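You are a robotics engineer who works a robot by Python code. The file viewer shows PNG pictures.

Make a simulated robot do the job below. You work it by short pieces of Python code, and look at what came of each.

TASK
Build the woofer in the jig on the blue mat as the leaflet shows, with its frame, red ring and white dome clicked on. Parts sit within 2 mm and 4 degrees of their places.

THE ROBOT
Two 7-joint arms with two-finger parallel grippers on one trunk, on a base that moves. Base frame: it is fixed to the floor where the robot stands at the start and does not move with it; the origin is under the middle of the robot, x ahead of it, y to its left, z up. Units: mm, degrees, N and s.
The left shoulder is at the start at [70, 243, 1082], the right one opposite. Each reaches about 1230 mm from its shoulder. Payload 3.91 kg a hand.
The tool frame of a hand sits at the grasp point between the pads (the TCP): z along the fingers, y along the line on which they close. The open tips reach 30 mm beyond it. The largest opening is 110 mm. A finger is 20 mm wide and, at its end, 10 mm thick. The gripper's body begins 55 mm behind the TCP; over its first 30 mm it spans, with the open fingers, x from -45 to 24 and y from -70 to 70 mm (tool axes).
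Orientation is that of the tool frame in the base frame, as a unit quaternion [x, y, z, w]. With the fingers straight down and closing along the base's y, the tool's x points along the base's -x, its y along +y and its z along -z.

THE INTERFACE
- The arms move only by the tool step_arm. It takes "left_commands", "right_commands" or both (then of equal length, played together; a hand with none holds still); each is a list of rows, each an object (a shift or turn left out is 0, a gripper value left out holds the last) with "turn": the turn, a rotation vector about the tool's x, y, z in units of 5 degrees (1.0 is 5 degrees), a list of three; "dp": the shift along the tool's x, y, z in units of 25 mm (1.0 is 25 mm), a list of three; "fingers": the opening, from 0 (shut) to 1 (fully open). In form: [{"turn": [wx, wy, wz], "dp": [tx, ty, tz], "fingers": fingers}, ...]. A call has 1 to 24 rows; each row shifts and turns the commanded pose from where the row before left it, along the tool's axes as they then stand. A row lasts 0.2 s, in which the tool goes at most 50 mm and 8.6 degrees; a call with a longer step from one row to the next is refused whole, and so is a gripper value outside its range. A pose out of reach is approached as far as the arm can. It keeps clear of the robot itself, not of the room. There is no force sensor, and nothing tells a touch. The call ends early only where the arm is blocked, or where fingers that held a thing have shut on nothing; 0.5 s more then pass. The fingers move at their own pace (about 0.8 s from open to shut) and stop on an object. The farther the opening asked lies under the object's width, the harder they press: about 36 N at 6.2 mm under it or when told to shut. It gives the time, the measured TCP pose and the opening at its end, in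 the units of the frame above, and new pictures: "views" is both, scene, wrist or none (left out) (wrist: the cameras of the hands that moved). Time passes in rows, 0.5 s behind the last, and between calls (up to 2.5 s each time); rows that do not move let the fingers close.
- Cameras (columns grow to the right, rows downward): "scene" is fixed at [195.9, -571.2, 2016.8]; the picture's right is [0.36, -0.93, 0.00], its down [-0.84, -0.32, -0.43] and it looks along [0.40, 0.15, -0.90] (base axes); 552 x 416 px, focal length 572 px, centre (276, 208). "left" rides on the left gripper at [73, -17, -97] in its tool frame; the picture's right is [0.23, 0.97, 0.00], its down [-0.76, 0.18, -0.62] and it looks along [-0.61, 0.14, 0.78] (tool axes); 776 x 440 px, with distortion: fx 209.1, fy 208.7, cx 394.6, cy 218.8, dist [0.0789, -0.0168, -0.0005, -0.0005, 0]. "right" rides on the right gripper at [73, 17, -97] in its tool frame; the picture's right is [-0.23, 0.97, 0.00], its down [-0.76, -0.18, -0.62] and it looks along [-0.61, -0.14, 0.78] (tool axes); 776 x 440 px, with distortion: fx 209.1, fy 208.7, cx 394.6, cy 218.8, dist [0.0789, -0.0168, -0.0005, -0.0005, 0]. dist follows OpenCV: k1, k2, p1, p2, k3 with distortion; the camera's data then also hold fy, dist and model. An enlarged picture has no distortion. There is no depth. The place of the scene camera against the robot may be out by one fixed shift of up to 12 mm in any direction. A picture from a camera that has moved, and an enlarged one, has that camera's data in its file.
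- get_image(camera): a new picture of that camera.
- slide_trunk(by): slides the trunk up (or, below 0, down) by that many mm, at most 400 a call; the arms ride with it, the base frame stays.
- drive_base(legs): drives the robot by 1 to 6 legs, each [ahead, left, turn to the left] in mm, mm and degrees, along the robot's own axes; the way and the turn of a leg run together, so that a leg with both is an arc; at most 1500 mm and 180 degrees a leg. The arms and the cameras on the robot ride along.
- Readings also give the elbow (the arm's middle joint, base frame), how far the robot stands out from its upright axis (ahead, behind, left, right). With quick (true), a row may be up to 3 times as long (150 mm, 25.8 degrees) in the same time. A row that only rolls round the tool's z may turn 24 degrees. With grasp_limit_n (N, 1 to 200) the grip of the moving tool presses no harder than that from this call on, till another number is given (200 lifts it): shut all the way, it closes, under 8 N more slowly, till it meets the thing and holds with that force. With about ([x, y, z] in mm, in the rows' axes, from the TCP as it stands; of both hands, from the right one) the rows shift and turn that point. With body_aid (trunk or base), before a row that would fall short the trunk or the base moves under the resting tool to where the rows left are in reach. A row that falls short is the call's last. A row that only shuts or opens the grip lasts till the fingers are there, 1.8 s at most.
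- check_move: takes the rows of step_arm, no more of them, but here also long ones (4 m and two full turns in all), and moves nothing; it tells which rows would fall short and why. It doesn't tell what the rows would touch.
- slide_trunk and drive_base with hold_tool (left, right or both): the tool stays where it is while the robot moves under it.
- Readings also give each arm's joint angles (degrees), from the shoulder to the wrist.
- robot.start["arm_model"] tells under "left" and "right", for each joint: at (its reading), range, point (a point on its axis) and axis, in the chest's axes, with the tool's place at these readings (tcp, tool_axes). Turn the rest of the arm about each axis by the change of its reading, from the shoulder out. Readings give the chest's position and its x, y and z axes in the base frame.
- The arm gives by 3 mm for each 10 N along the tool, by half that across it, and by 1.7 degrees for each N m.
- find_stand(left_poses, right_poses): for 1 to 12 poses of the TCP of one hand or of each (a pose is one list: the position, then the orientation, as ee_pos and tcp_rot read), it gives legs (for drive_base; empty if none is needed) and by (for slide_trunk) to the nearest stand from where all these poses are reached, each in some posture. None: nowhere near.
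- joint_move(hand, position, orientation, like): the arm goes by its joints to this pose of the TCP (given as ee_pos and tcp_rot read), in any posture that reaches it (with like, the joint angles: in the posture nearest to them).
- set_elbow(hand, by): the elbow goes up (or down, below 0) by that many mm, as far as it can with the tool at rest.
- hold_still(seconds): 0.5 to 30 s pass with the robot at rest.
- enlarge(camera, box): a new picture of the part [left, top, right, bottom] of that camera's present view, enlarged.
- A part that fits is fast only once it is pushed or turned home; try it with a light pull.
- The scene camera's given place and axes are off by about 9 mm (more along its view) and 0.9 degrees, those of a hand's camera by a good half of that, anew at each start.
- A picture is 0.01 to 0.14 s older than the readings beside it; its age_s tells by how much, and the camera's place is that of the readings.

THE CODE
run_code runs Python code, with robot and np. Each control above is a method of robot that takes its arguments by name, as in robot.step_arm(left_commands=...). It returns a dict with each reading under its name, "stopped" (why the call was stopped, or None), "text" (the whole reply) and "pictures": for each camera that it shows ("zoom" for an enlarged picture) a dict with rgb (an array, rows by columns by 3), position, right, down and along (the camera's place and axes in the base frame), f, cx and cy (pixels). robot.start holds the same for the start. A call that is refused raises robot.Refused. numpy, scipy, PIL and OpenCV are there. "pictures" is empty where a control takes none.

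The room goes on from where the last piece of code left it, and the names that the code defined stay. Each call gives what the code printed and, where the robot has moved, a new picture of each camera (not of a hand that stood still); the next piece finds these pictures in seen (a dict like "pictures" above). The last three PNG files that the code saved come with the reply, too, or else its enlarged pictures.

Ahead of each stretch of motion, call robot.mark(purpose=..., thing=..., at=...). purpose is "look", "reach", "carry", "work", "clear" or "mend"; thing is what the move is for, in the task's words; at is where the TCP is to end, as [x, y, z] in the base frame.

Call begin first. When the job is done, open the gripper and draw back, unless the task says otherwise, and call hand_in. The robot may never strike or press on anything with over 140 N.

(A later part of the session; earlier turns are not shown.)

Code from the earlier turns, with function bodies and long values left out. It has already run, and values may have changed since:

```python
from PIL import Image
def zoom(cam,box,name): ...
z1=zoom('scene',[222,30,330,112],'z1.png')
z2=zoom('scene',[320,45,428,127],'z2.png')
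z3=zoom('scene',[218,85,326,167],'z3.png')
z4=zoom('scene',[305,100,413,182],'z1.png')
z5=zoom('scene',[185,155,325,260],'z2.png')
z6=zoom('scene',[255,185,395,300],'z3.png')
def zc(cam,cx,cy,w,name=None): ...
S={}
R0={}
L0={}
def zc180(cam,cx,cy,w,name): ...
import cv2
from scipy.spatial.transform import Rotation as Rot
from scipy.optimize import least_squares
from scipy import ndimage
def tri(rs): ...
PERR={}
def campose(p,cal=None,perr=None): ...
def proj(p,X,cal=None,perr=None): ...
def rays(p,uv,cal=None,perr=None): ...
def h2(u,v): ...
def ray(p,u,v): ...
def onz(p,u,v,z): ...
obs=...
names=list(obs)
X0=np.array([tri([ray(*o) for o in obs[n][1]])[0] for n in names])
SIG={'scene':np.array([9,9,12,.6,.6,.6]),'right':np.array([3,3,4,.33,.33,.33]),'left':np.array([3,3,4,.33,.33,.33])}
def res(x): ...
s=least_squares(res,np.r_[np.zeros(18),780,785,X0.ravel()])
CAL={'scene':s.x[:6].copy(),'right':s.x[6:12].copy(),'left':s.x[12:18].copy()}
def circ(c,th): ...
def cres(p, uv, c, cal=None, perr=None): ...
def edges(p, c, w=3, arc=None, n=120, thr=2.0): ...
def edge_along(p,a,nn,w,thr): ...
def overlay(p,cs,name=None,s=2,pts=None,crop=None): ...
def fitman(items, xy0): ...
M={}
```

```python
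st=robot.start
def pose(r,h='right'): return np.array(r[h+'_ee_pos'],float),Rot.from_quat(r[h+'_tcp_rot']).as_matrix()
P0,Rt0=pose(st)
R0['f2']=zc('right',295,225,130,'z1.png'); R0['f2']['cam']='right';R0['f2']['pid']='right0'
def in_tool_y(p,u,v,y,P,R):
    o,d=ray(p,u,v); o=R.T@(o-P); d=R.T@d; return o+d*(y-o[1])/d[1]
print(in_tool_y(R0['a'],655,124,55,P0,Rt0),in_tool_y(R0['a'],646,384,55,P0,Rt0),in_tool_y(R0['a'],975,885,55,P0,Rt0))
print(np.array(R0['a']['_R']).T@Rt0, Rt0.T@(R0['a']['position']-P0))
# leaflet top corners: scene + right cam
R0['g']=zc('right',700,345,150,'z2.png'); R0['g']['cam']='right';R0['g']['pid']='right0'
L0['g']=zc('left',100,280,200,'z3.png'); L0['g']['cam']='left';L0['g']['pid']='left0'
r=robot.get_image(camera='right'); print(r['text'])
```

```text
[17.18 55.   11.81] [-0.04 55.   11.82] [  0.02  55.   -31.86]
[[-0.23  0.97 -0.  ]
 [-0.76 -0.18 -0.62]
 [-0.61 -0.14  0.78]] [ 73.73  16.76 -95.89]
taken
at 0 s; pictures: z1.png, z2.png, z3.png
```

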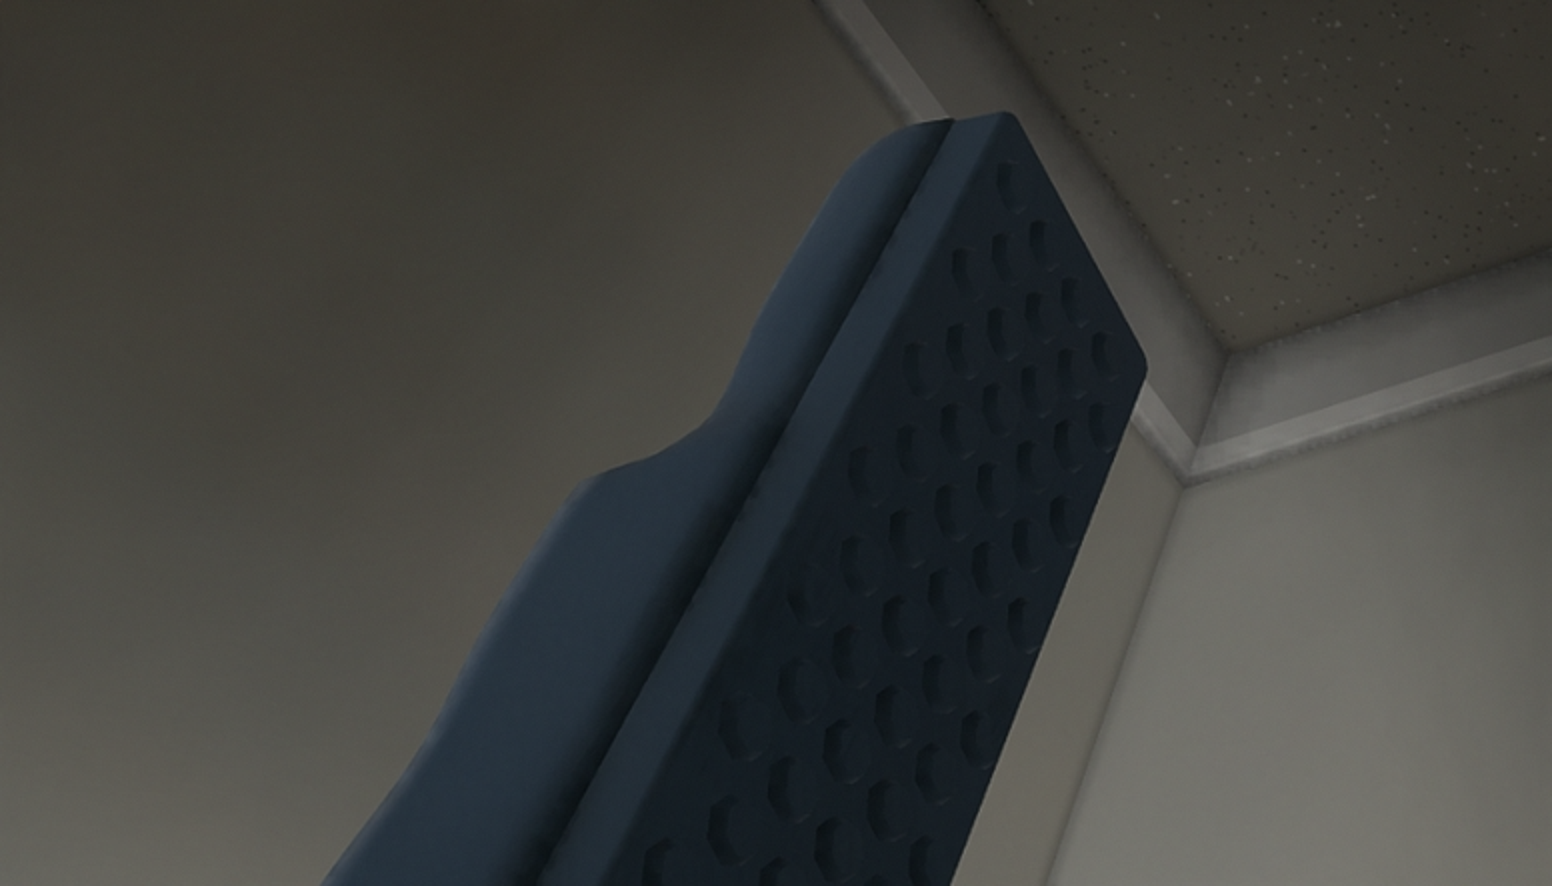

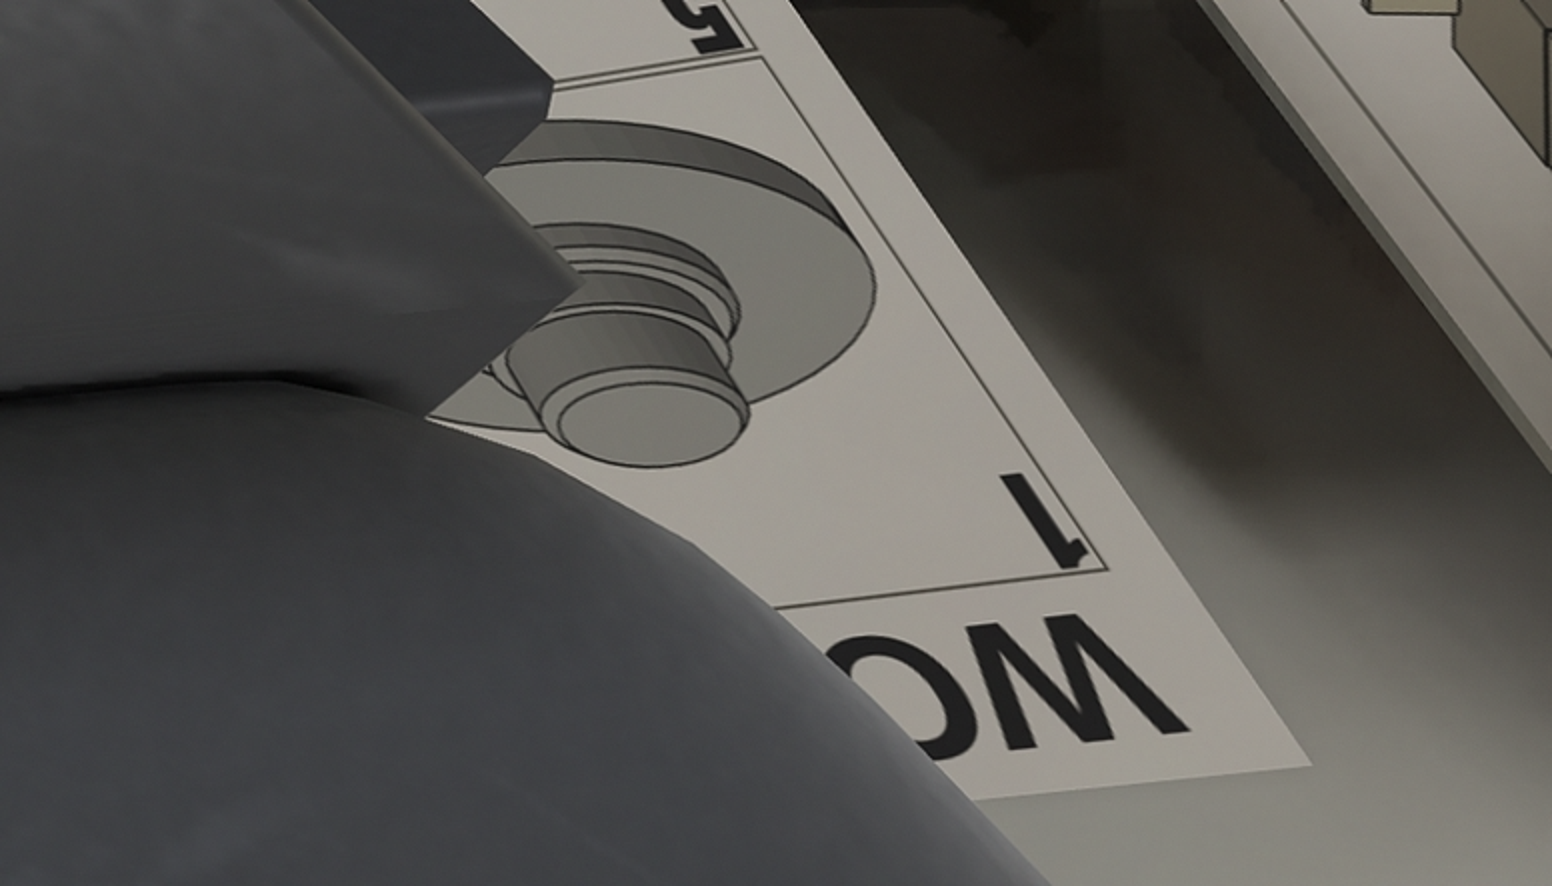

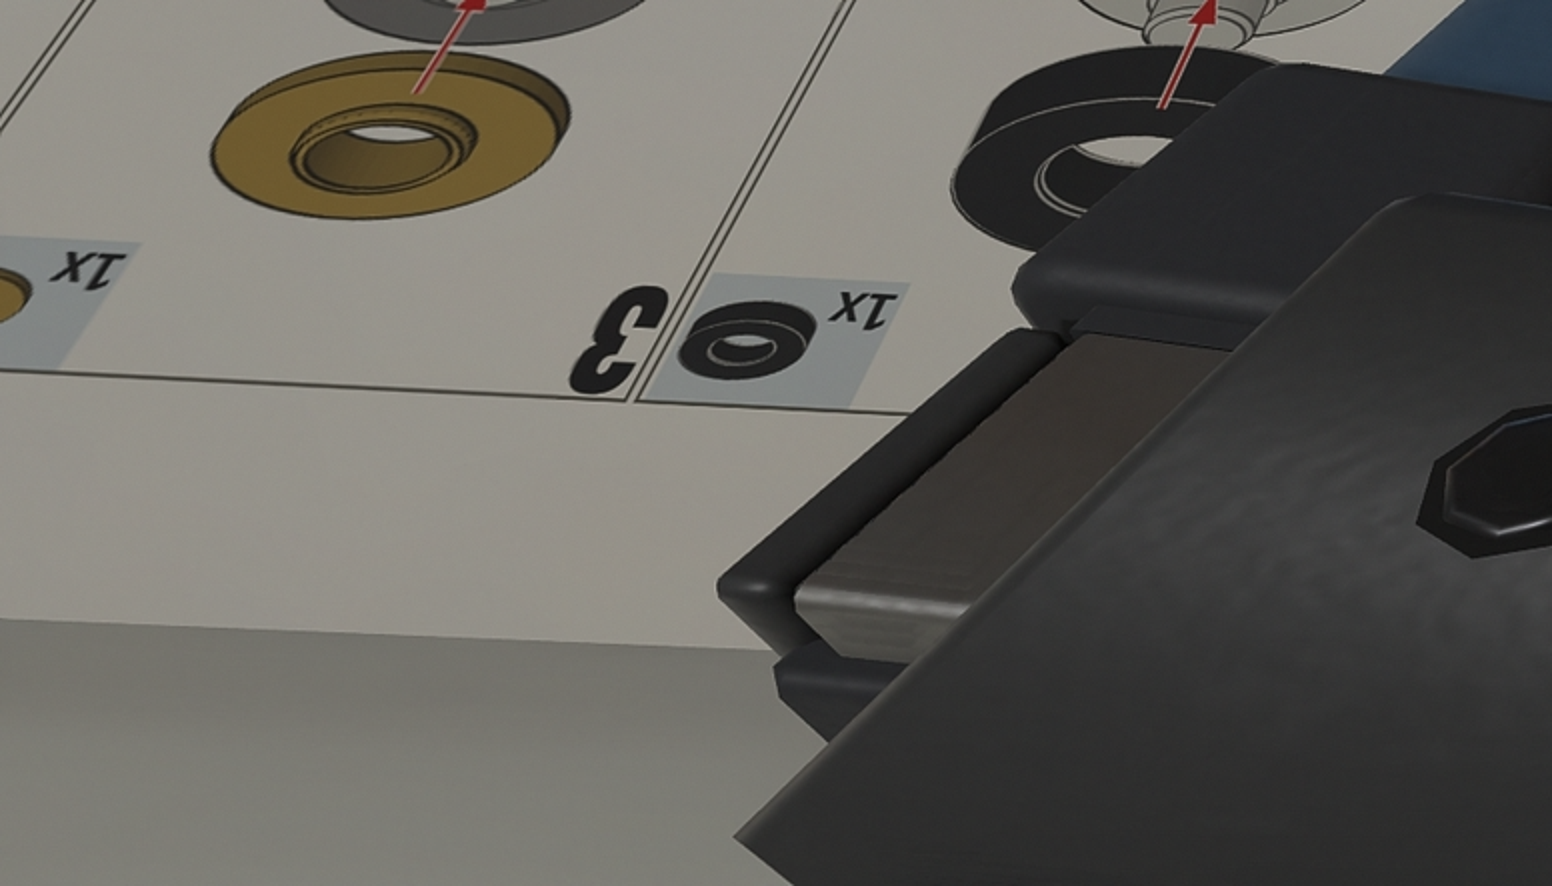

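```python
def in_tool(p,u,v,ax,val,P,R):
    o,d=ray(p,u,v); o=R.T@(o-P); d=R.T@d; return o+d*(val-o[ax])/d[ax]
for z in (30,25,20):
    print(z,[in_tool(p,u,v,2,z,P0,Rt0) for p,u,v in[(R0['a'],655,124),(R0['a'],646,384),(R0['f2'],1013,109),(R0['f2'],1151,366)]])
print(tri([ray(z1,2*47,2*28),ray(R0['g'],1312,765)]),tri([ray(z1,2*62,2*101),ray(R0['g'],1107,569)]))
L0['f1']=zc('left',280,180,130,'z1.png');L0['f2']=zc('left',500,220,130,'z2.png')
for k in('f1','f2'): L0[k]['cam']='left';L0[k]['pid']='left0'
```

```text
30 [array([ 7.59, 61.27, 30.  ]), array([-12.51,  61.26,  30.  ]), array([  7.88, -53.48,  30.  ]), array([-12.19, -53.59,  30.  ])]
25 [array([10.23, 59.54, 25.  ]), array([-9.08, 59.54, 25.  ]), array([ 10.5 , -50.69,  25.  ]), array([ -8.77, -50.79,  25.  ])]
20 [array([12.86, 57.82, 20.  ]), array([-5.65, 57.82, 20.  ]), array([ 13.13, -47.9 ,  20.  ]), array([ -5.36, -48.  ,  20.  ])]
(array([ 973.74, -187.61, 1048.89]), [0.1, 0.1]) (array([ 959.88, -198.59, 1022.39]), [0.3, 0.3])
at 0 s; pictures: z1.png, z2.png
```

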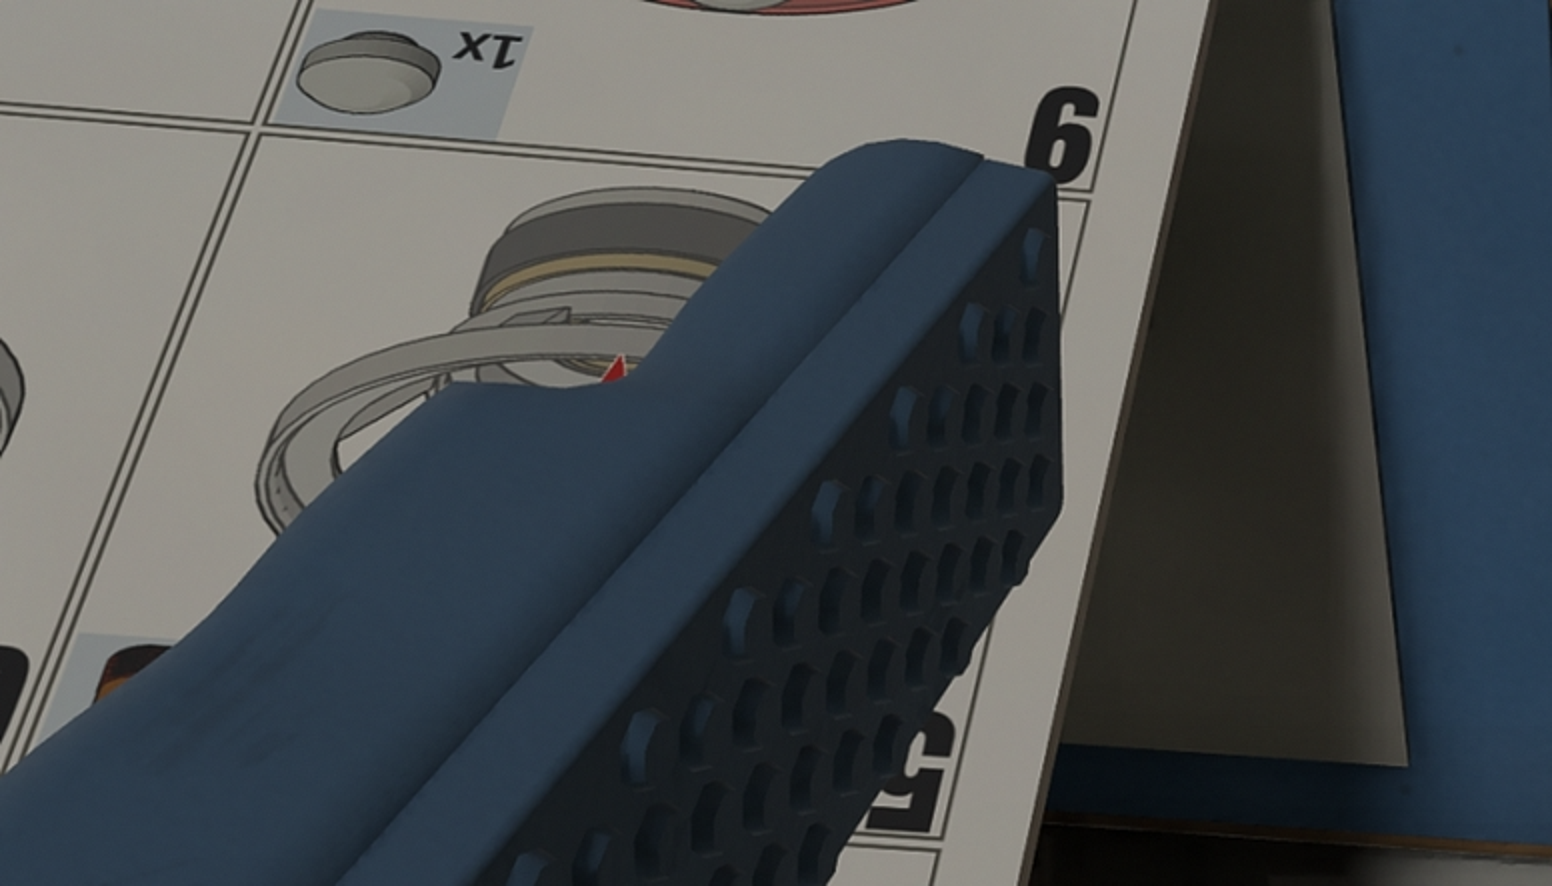

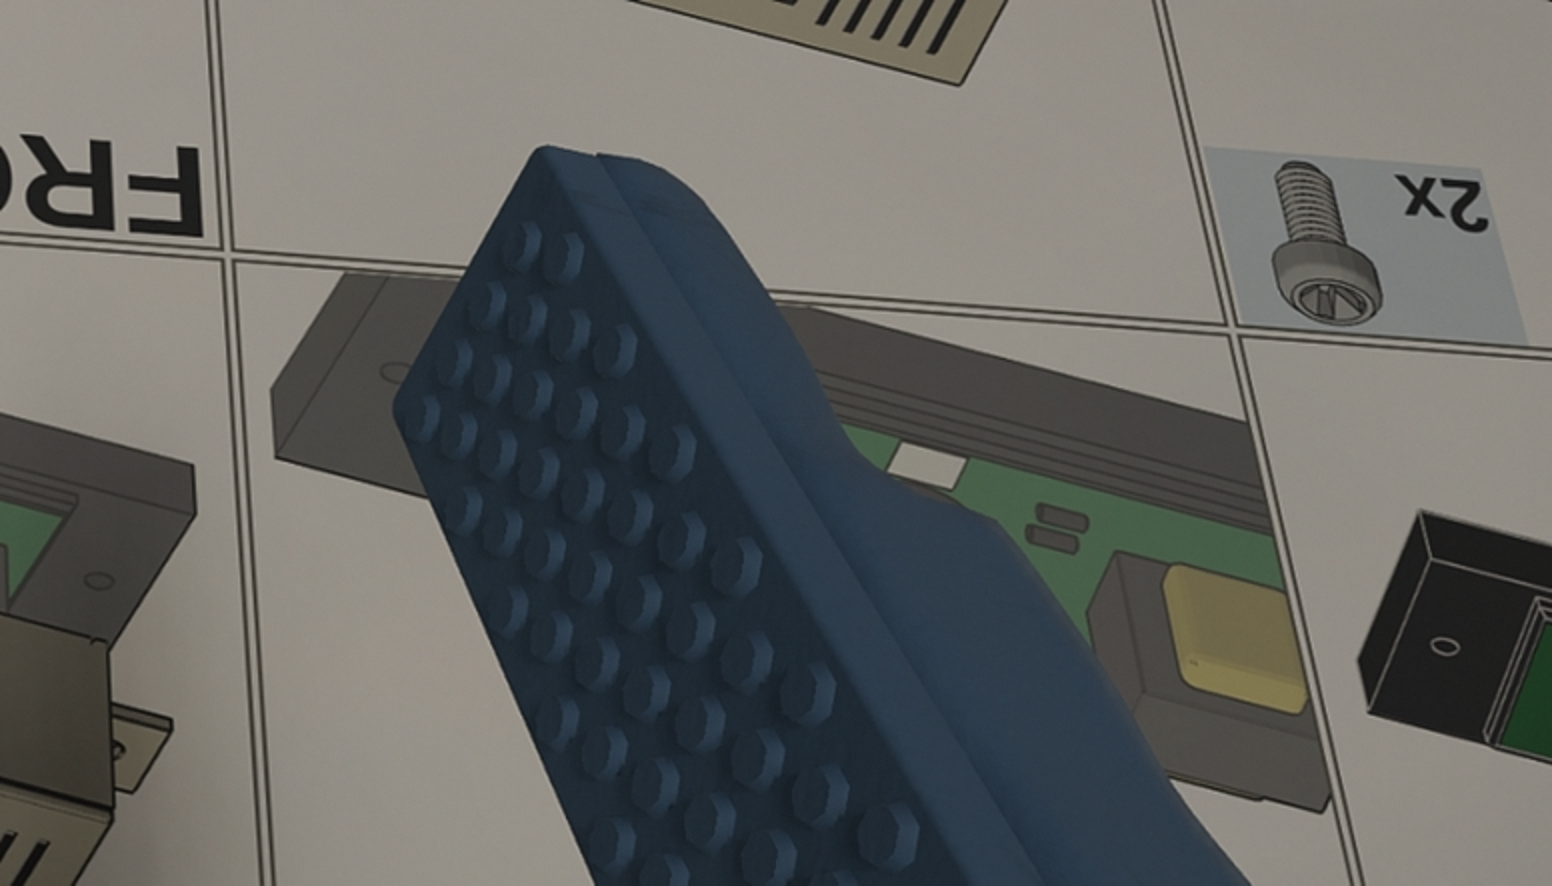

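```python
fc=M['frame'][1]
for u,v in [(438,263),(665,304),(735,515),(573,672),(350,635),(277,430)]:
    P=onz(S['frame'],u,v,fc[2]); print(round(np.degrees(np.arctan2(P[1]-fc[1],P[0]-fc[0])),1),end=' ')
print()
RD=np.diag([-1.,1,-1])
def Ryaw(y): return Rot.from_euler('z',y,degrees=True).as_matrix()@RD
CMD={'p':P0.copy(),'R':RD.copy()}
LOG=[]
def curve(pts,rad=30):
    pts=[np.array(p,float) for p in pts]; out=[pts[0]]
    for a,b,c in zip(pts,pts[1:],pts[2:]):
        la,lc=np.linalg.norm(a-b),np.linalg.norm(c-b)
        A=b+(a-b)/la*min(rad,la*.5); C=b+(c-b)/lc*min(rad,lc*.5)
        out+=[(1-t)**2*A+2*t*(1-t)*b+t*t*C for t in np.linspace(0,1,20)]
    out.append(pts[-1]); out=np.array(out)
    return out,np.r_[0,np.cumsum(np.linalg.norm(np.diff(out,axis=0),axis=1))]
def plan(pts,R=None,width=None,step=30,n=None,rad=30,wfrom=0,start=None,tfrom=0.,tto=1.):
    p0,Rs=start or (CMD['p'],CMD['R']); R=Rs if R is None else R
    c,s=curve([p0]+list(pts),rad); rv=Rot.from_matrix(Rs.T@R).as_rotvec()
    n=n or max(2,int(np.ceil(max(s[-1]/step,np.degrees(np.linalg.norm(rv))/5/(tto-tfrom)))))
    t=np.arange(1,n+1)/n; e=0.2*t+0.8*(3*t*t-2*t**3); out=[]
    for i,k in enumerate(e):
        kk=np.clip((k-tfrom)/(tto-tfrom),0,1)
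        out.append((np.array([np.interp(k*s[-1],s,c[:,j]) for j in range(3)]),Rs@Rot.from_rotvec(rv*kk).as_matrix(),width if i>=wfrom else None))
    return out
def rows_of(seq):
    p,R=CMD['p'],CMD['R']; rows=[]
    for q,Q,w in seq:
        row={'dp':[float(x) for x in R.T@(q-p)/25],'turn':[float(x) for x in np.degrees(Rot.from_matrix(R.T@Q).as_rotvec())/5]}
        if w is not None: row['fingers']=float(np.clip(w/110,0,1))
        rows.append(row); p,R=q,Q
    return rows
LAST={'r':st}
def show(r):
    P,R=pose(r); LAST['r']=r; LOG.append((CMD['p'].copy(),CMD['R'].copy(),P,R,r['right_width']))
    print('t',r['clock'],'cmd',CMD['p'],'meas-cmd',P-CMD['p'],'rot',np.degrees(Rot.from_matrix(R@CMD['R'].T).as_rotvec()),'w',r['right_width'],'stopped',r['stopped'],'chest',r['chest position'])
def run(seq,**kw):
    r=robot.step_arm(right_commands=rows_of(seq),**kw)
    CMD['p'],CMD['R']=seq[-1][0].copy(),seq[-1][1].copy(); show(r); return r
def grip(w,**kw): return run([(CMD['p'],CMD['R'],w)],**kw)
def mark(purpose,thing,at): robot.mark(purpose=purpose,thing=thing,at=[float(round(x,1)) for x in at])
seq=plan([[742,-308.5,870]],width=80)
print(len(seq),robot.check_move(right_commands=rows_of(seq))['text'])
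seq=[(np.array(p,float),Ryaw(y),None) for p,y in[([742,-308,870],0),([742,-308,818],0),([634,-440,860],0),([674,-532,818],0),([614,-332,845],0),([802,-313,836],0),([633,-616,826],0),([784,-564,820],0),([772,-238,900],0),([772,-238,822],0)]]
print(robot.check_move(right_commands=rows_of(seq))['text'])
```

```text
40.0 -21.2 -83.4 -140.7 162.3 101.9 
18 every row is in reach
every row is in reach
at 0 s; pictures: scene
```

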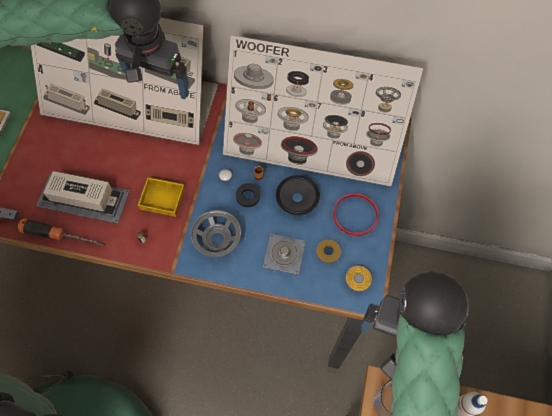

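```python
mark('reach','black magnet ring',[742,-308.5,819])
r=run(plan([[626,-472,945]],width=84))
V={}
def newpose(name):
    global PID
    PID=name; V[name]=[]; 
    r=LAST['r']; POSES[name]=dict(cmd=CMD['p'].copy(),Rc=CMD['R'].copy(),meas=pose(r)[0],Rm=pose(r)[1],w=r['right_width'])
    p=robot.get_image(camera='right')['pictures']['right']; p['cam']='right';p['pid']=name;p['tcp']=pose(r)[0]; POSES[name]['full']=p
POSES={}
def projfull(p,X):
    o,R=campose(p); Y=(np.atleast_2d(X)-o)@R
    K=np.array([[p['f'],0,p['cx']],[0,p['fy'],p['cy']],[0,0,1]])
    return cv2.projectPoints(Y,np.zeros(3),np.zeros(3),K,np.array(p['dist']))[0][:,0]
def shot(pts,name=None,minw=130,margin=1.15):
    uv=projfull(POSES[PID]['full'],pts); lo,hi=uv.min(0),uv.max(0); c=(lo+hi)/2
    w=min(770,max(minw,(hi-lo)[0]*margin,(hi-lo)[1]*margin*776/440)); h=w*440/776
    c=np.clip(c,[w/2+.01,h/2+.01],[776-w/2-.01,440-h/2-.01])
    p=zc('right',float(c[0]),float(c[1]),float(w),name); p['cam']='right';p['pid']=PID;p['tcp']=POSES[PID]['meas']; V[PID].append(p); return p
TH=np.linspace(0,2*np.pi,24,endpoint=False)
def cpts(cs): return np.vstack([circ(c,TH) for c in cs])
def tips(P=None,R=None,w=None):
    P=POSES[PID]['meas'] if P is None else P; R=POSES[PID]['Rm'] if R is None else R; w=POSES[PID]['w'] if w is None else w
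    return np.array([P+R@[x,y*(w/2+1),30] for y in(1,-1) for x in(10,-10)])
newpose('A')
A={}
A['jig']=shot(cpts(M['jig']),'z1.png',margin=1.35)
A['plate']=shot(cpts(M['plate']),'z2.png')
A['frame']=shot(cpts(M['frame']),'z3.png')
A['spider']=shot(cpts(M['spider']))
A['mag']=shot(cpts(M['mag']+M['coil']+M['dome']))
A['cone']=shot(cpts(M['cone'])); A['ring']=shot(cpts(M['ring']))
A['f1']=shot(tips()[:2]);A['f2']=shot(tips()[2:])
print(POSES['A']['Rm'].T@(A['jig']['position']-POSES['A']['meas']),r['right_joint angles'],r['right_elbow'])
```

```text
t 3.4 cmd [ 626. -472.  945.] meas-cmd [-0.3  1.   2.3] rot [ 0.    0.11 -0.11] w 84.0 stopped None chest [11.1, -4.2, 1082.3]
[ 72.63  17.75 -96.15] [-46.6, 105.2, 48.0, 119.1, 98.9, -85.1, 39.9] [207.6, -757.1, 1179.7]
at 3 s; pictures: scene, right, z1.png, z2.png, z3.png
```

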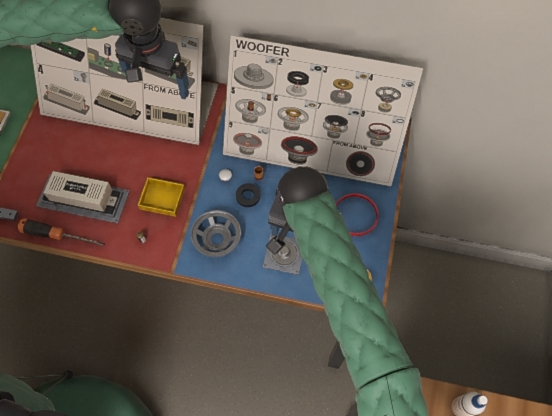

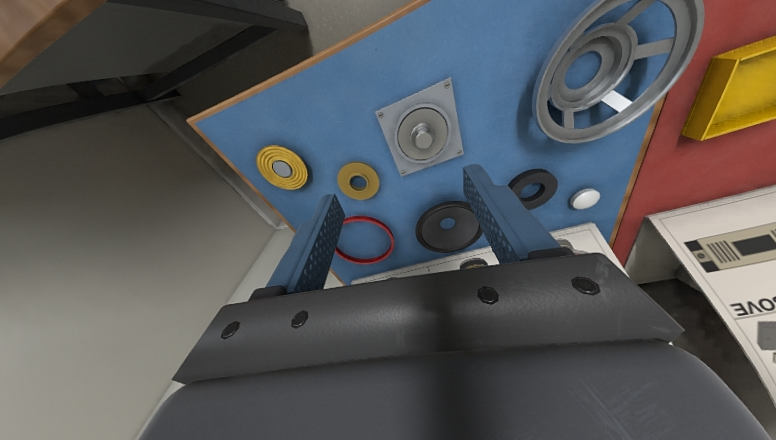

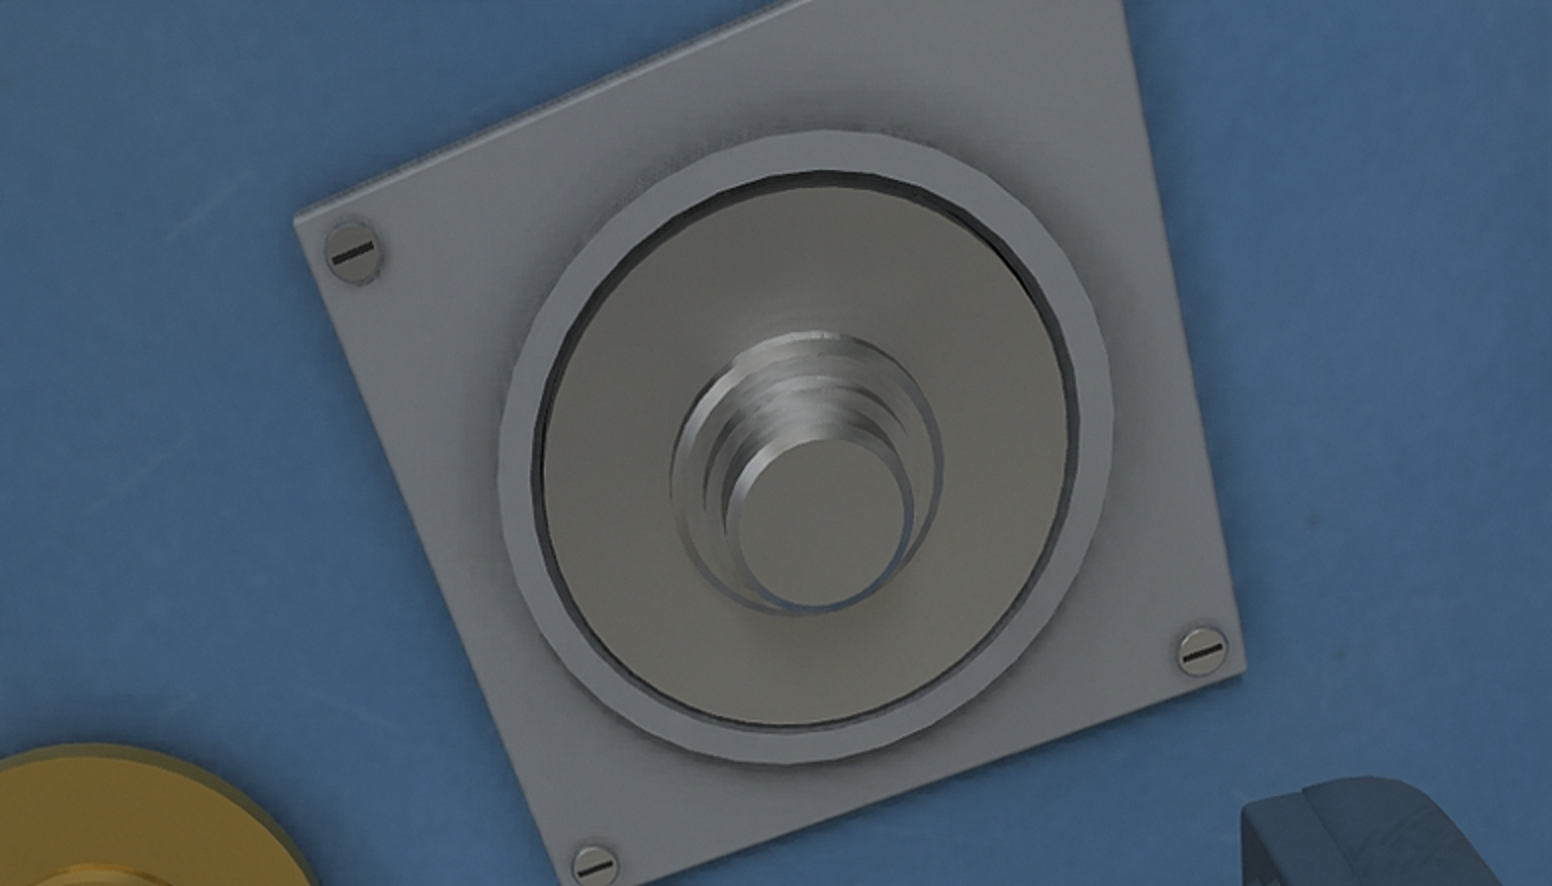

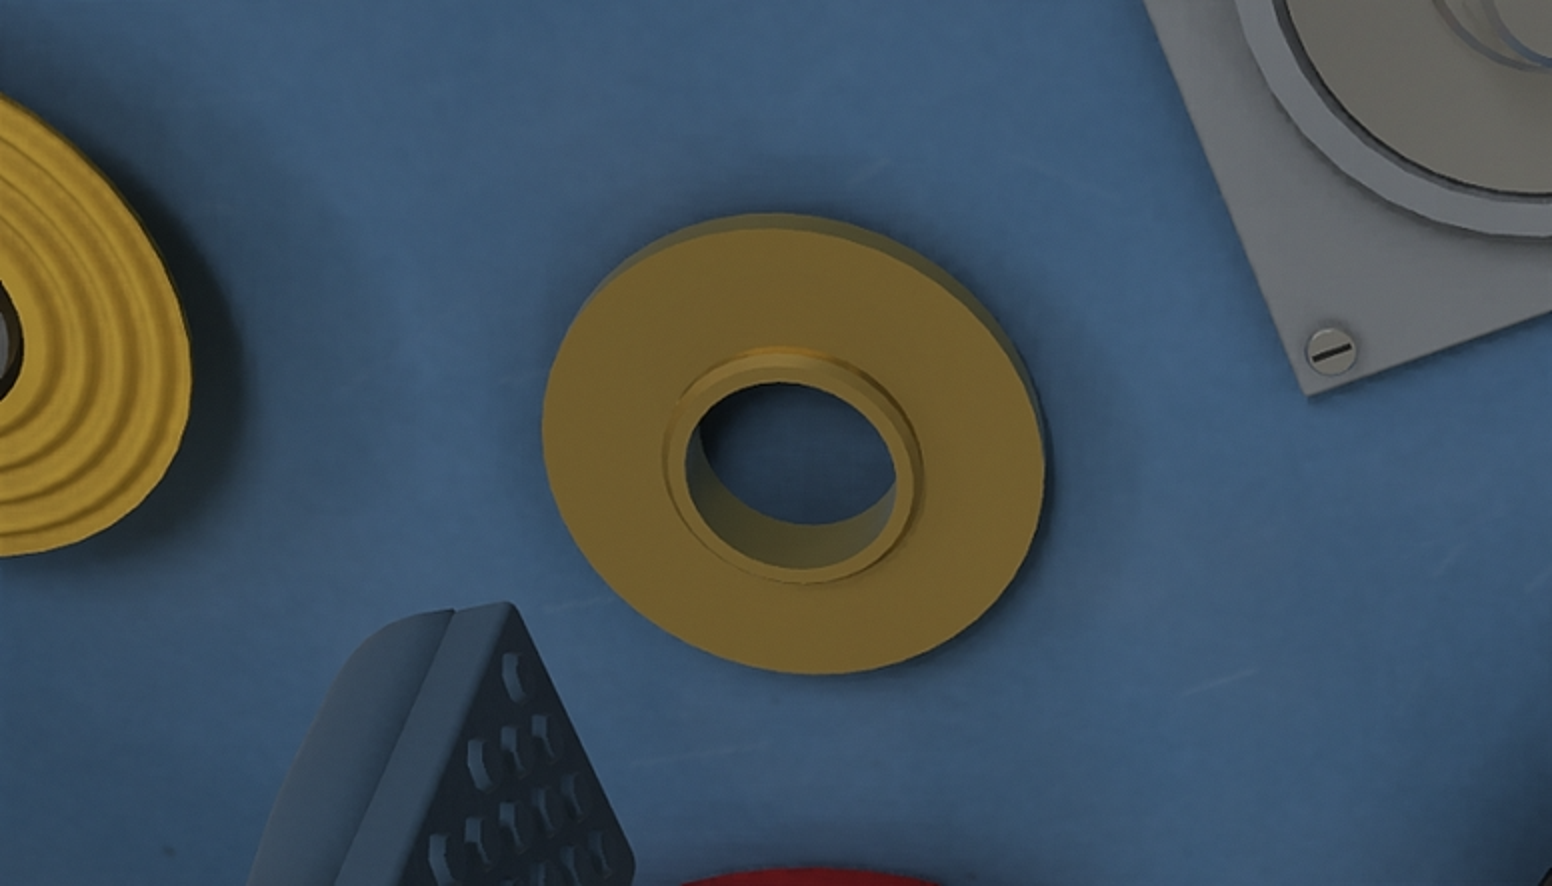

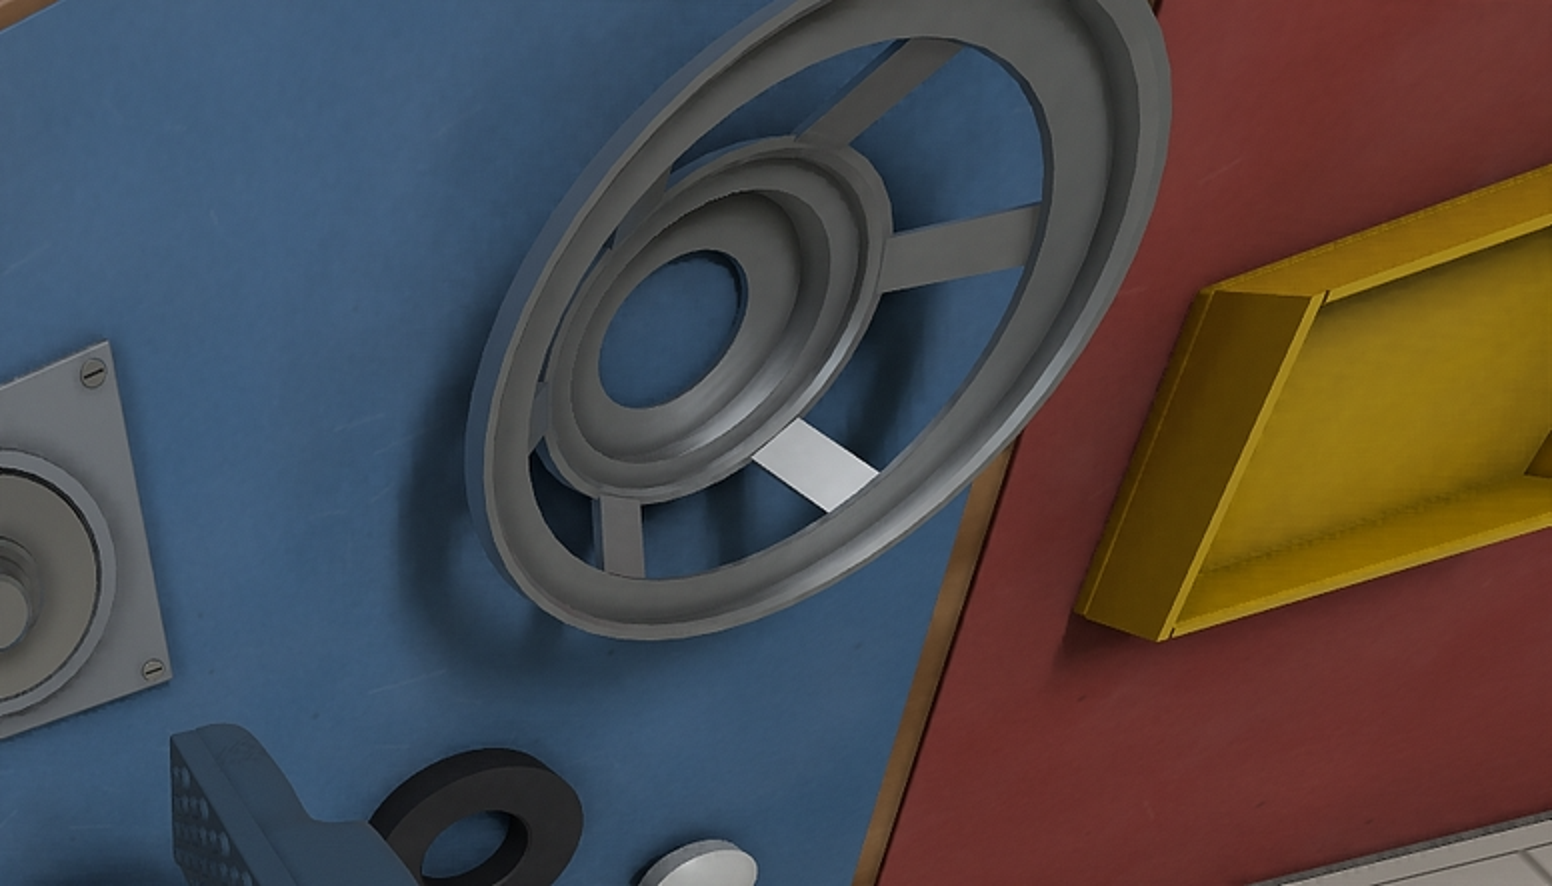

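```python
def gradimg(p):
    if '_gm' not in p:
        g=cv2.GaussianBlur(p['rgb'].astype(np.float32),(0,0),1.2)
        gx=cv2.Sobel(g,cv2.CV_32F,1,0)/8; gy=cv2.Sobel(g,cv2.CV_32F,0,1)/8
        p['_gm']=(gx,gy)
    return p['_gm']
def arcth(p,c,arc,n):
    o,R=campose(p); a0=np.arctan2(o[1]-c[1],o[0]-c[0])
    if arc is None: return np.linspace(0,2*np.pi,n,endpoint=False)
    if arc=='near': return a0+np.radians(np.linspace(-55,55,n//3))
    if arc=='far': return a0+np.pi+np.radians(np.linspace(-60,60,n//3))
    if arc=='far2': return a0+np.pi+np.radians(np.linspace(-100,100,n//2))
    if arc=='near2': return a0+np.radians(np.linspace(-100,100,n//2))
    return np.radians(np.linspace(arc[0],arc[1],max(6,int(n*(arc[1]-arc[0])/360))))
def pn(p,c,arc,n=70):
    th=arcth(p,c,arc,n); a=proj(p,circ(c,th)); t=proj(p,circ(c,th+1e-3))-a; t/=np.linalg.norm(t,axis=1)[:,None]
    return a,np.c_[t[:,1],-t[:,0]]
def coarse(p,a,nn,rng):
    gx,gy=gradimg(p); H,W=gx.shape[:2]; best=(-1,0,0)
    ai=np.round(a).astype(int); ok=(ai[:,0]>rng)&(ai[:,0]<W-rng-1)&(ai[:,1]>rng)&(ai[:,1]<H-rng-1); ai=ai[ok]; nn=nn[ok]
    if len(ai)<10: return np.zeros(2)
    sc=np.zeros((2*rng+1,2*rng+1))
    for (x,y),N in zip(ai,nn):
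        sl=(slice(y-rng,y+rng+1),slice(x-rng,x+rng+1))
        sc+=np.sqrt(np.linalg.norm(gx[sl]*N[0]+gy[sl]*N[1],axis=2))
    j,i=np.unravel_index(sc.argmax(),sc.shape); return np.array([i-rng,j-rng],float)
ARC={'jig':[None,None,None],'frame':[None,None,None,None,'far2','near'],'mag':[None,'near',None],'coil':[None,'near'],'dome':['near2','near'],
     'cone':['far2',None,None],'ring':[None,None,'near'],'spider':['far2',None],'plate':[None,None]}
M['plate']=M['plate'][:2]
OBS={}
def extract(p,name,rng=0,w=2.5,thr=1.2):
    L=[pn(p,c,arc) for c,arc in zip(M[name],ARC[name])]
    sh=coarse(p,np.vstack([l[0] for l in L]),np.vstack([l[1] for l in L]),rng) if rng else np.zeros(2)
    OBS[(id(p),name)]=(p,name,[edge_along(p,a+sh,nn,w,thr) for a,nn in L]); return sh
pairs=[(S['jig'],'jig'),(S['spider'],'plate'),(S['spider'],'spider'),(S['frame'],'frame'),(S['mag'],'mag'),(S['mag'],'coil'),(S['mag'],'dome'),(S['mag'],'cone'),(S['ring'],'ring'),
 (R0['c'],'jig'),(R0['a'],'spider'),(R0['b'],'frame'),(R0['d'],'mag'),(R0['d'],'coil'),(R0['d'],'dome'),(R0['e'],'ring'),
 (L0['a'],'mag'),(L0['a'],'coil'),(L0['a'],'dome'),(L0['b'],'cone'),(L0['b'],'ring')]
for p,n in pairs: extract(p,n)
for k,n in[('jig','jig'),('plate','plate'),('frame','frame'),('spider','spider'),('mag','mag'),('mag','dome'),('cone','cone'),('ring','ring')]: print(n,extract(A[k],n,rng=20,w=3))
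im=np.vstack([np.hstack([overlay(A['spider'],M['spider'],s=1),overlay(A['mag'],M['mag']+M['dome'],s=1)[:A['spider']['rgb'].shape[0]]]) if False else cv2.resize(overlay(A[k],M[k],s=2),(1552,886)) for k in('spider','cone')])
Image.fromarray(im).save('z3.png')
overlay(A['f1'],[],'z1.png',pts=tips());overlay(A['f2'],[],'z2.png',pts=tips());
```

```text
jig [13.  5.]
plate [13.  5.]
frame [4. 3.]
spider [16.  6.]
mag [9. 3.]
dome [8. 3.]
cone [11.  1.]
ring [11.  3.]
at 3 s; pictures: z3.png, z1.png, z2.png
```

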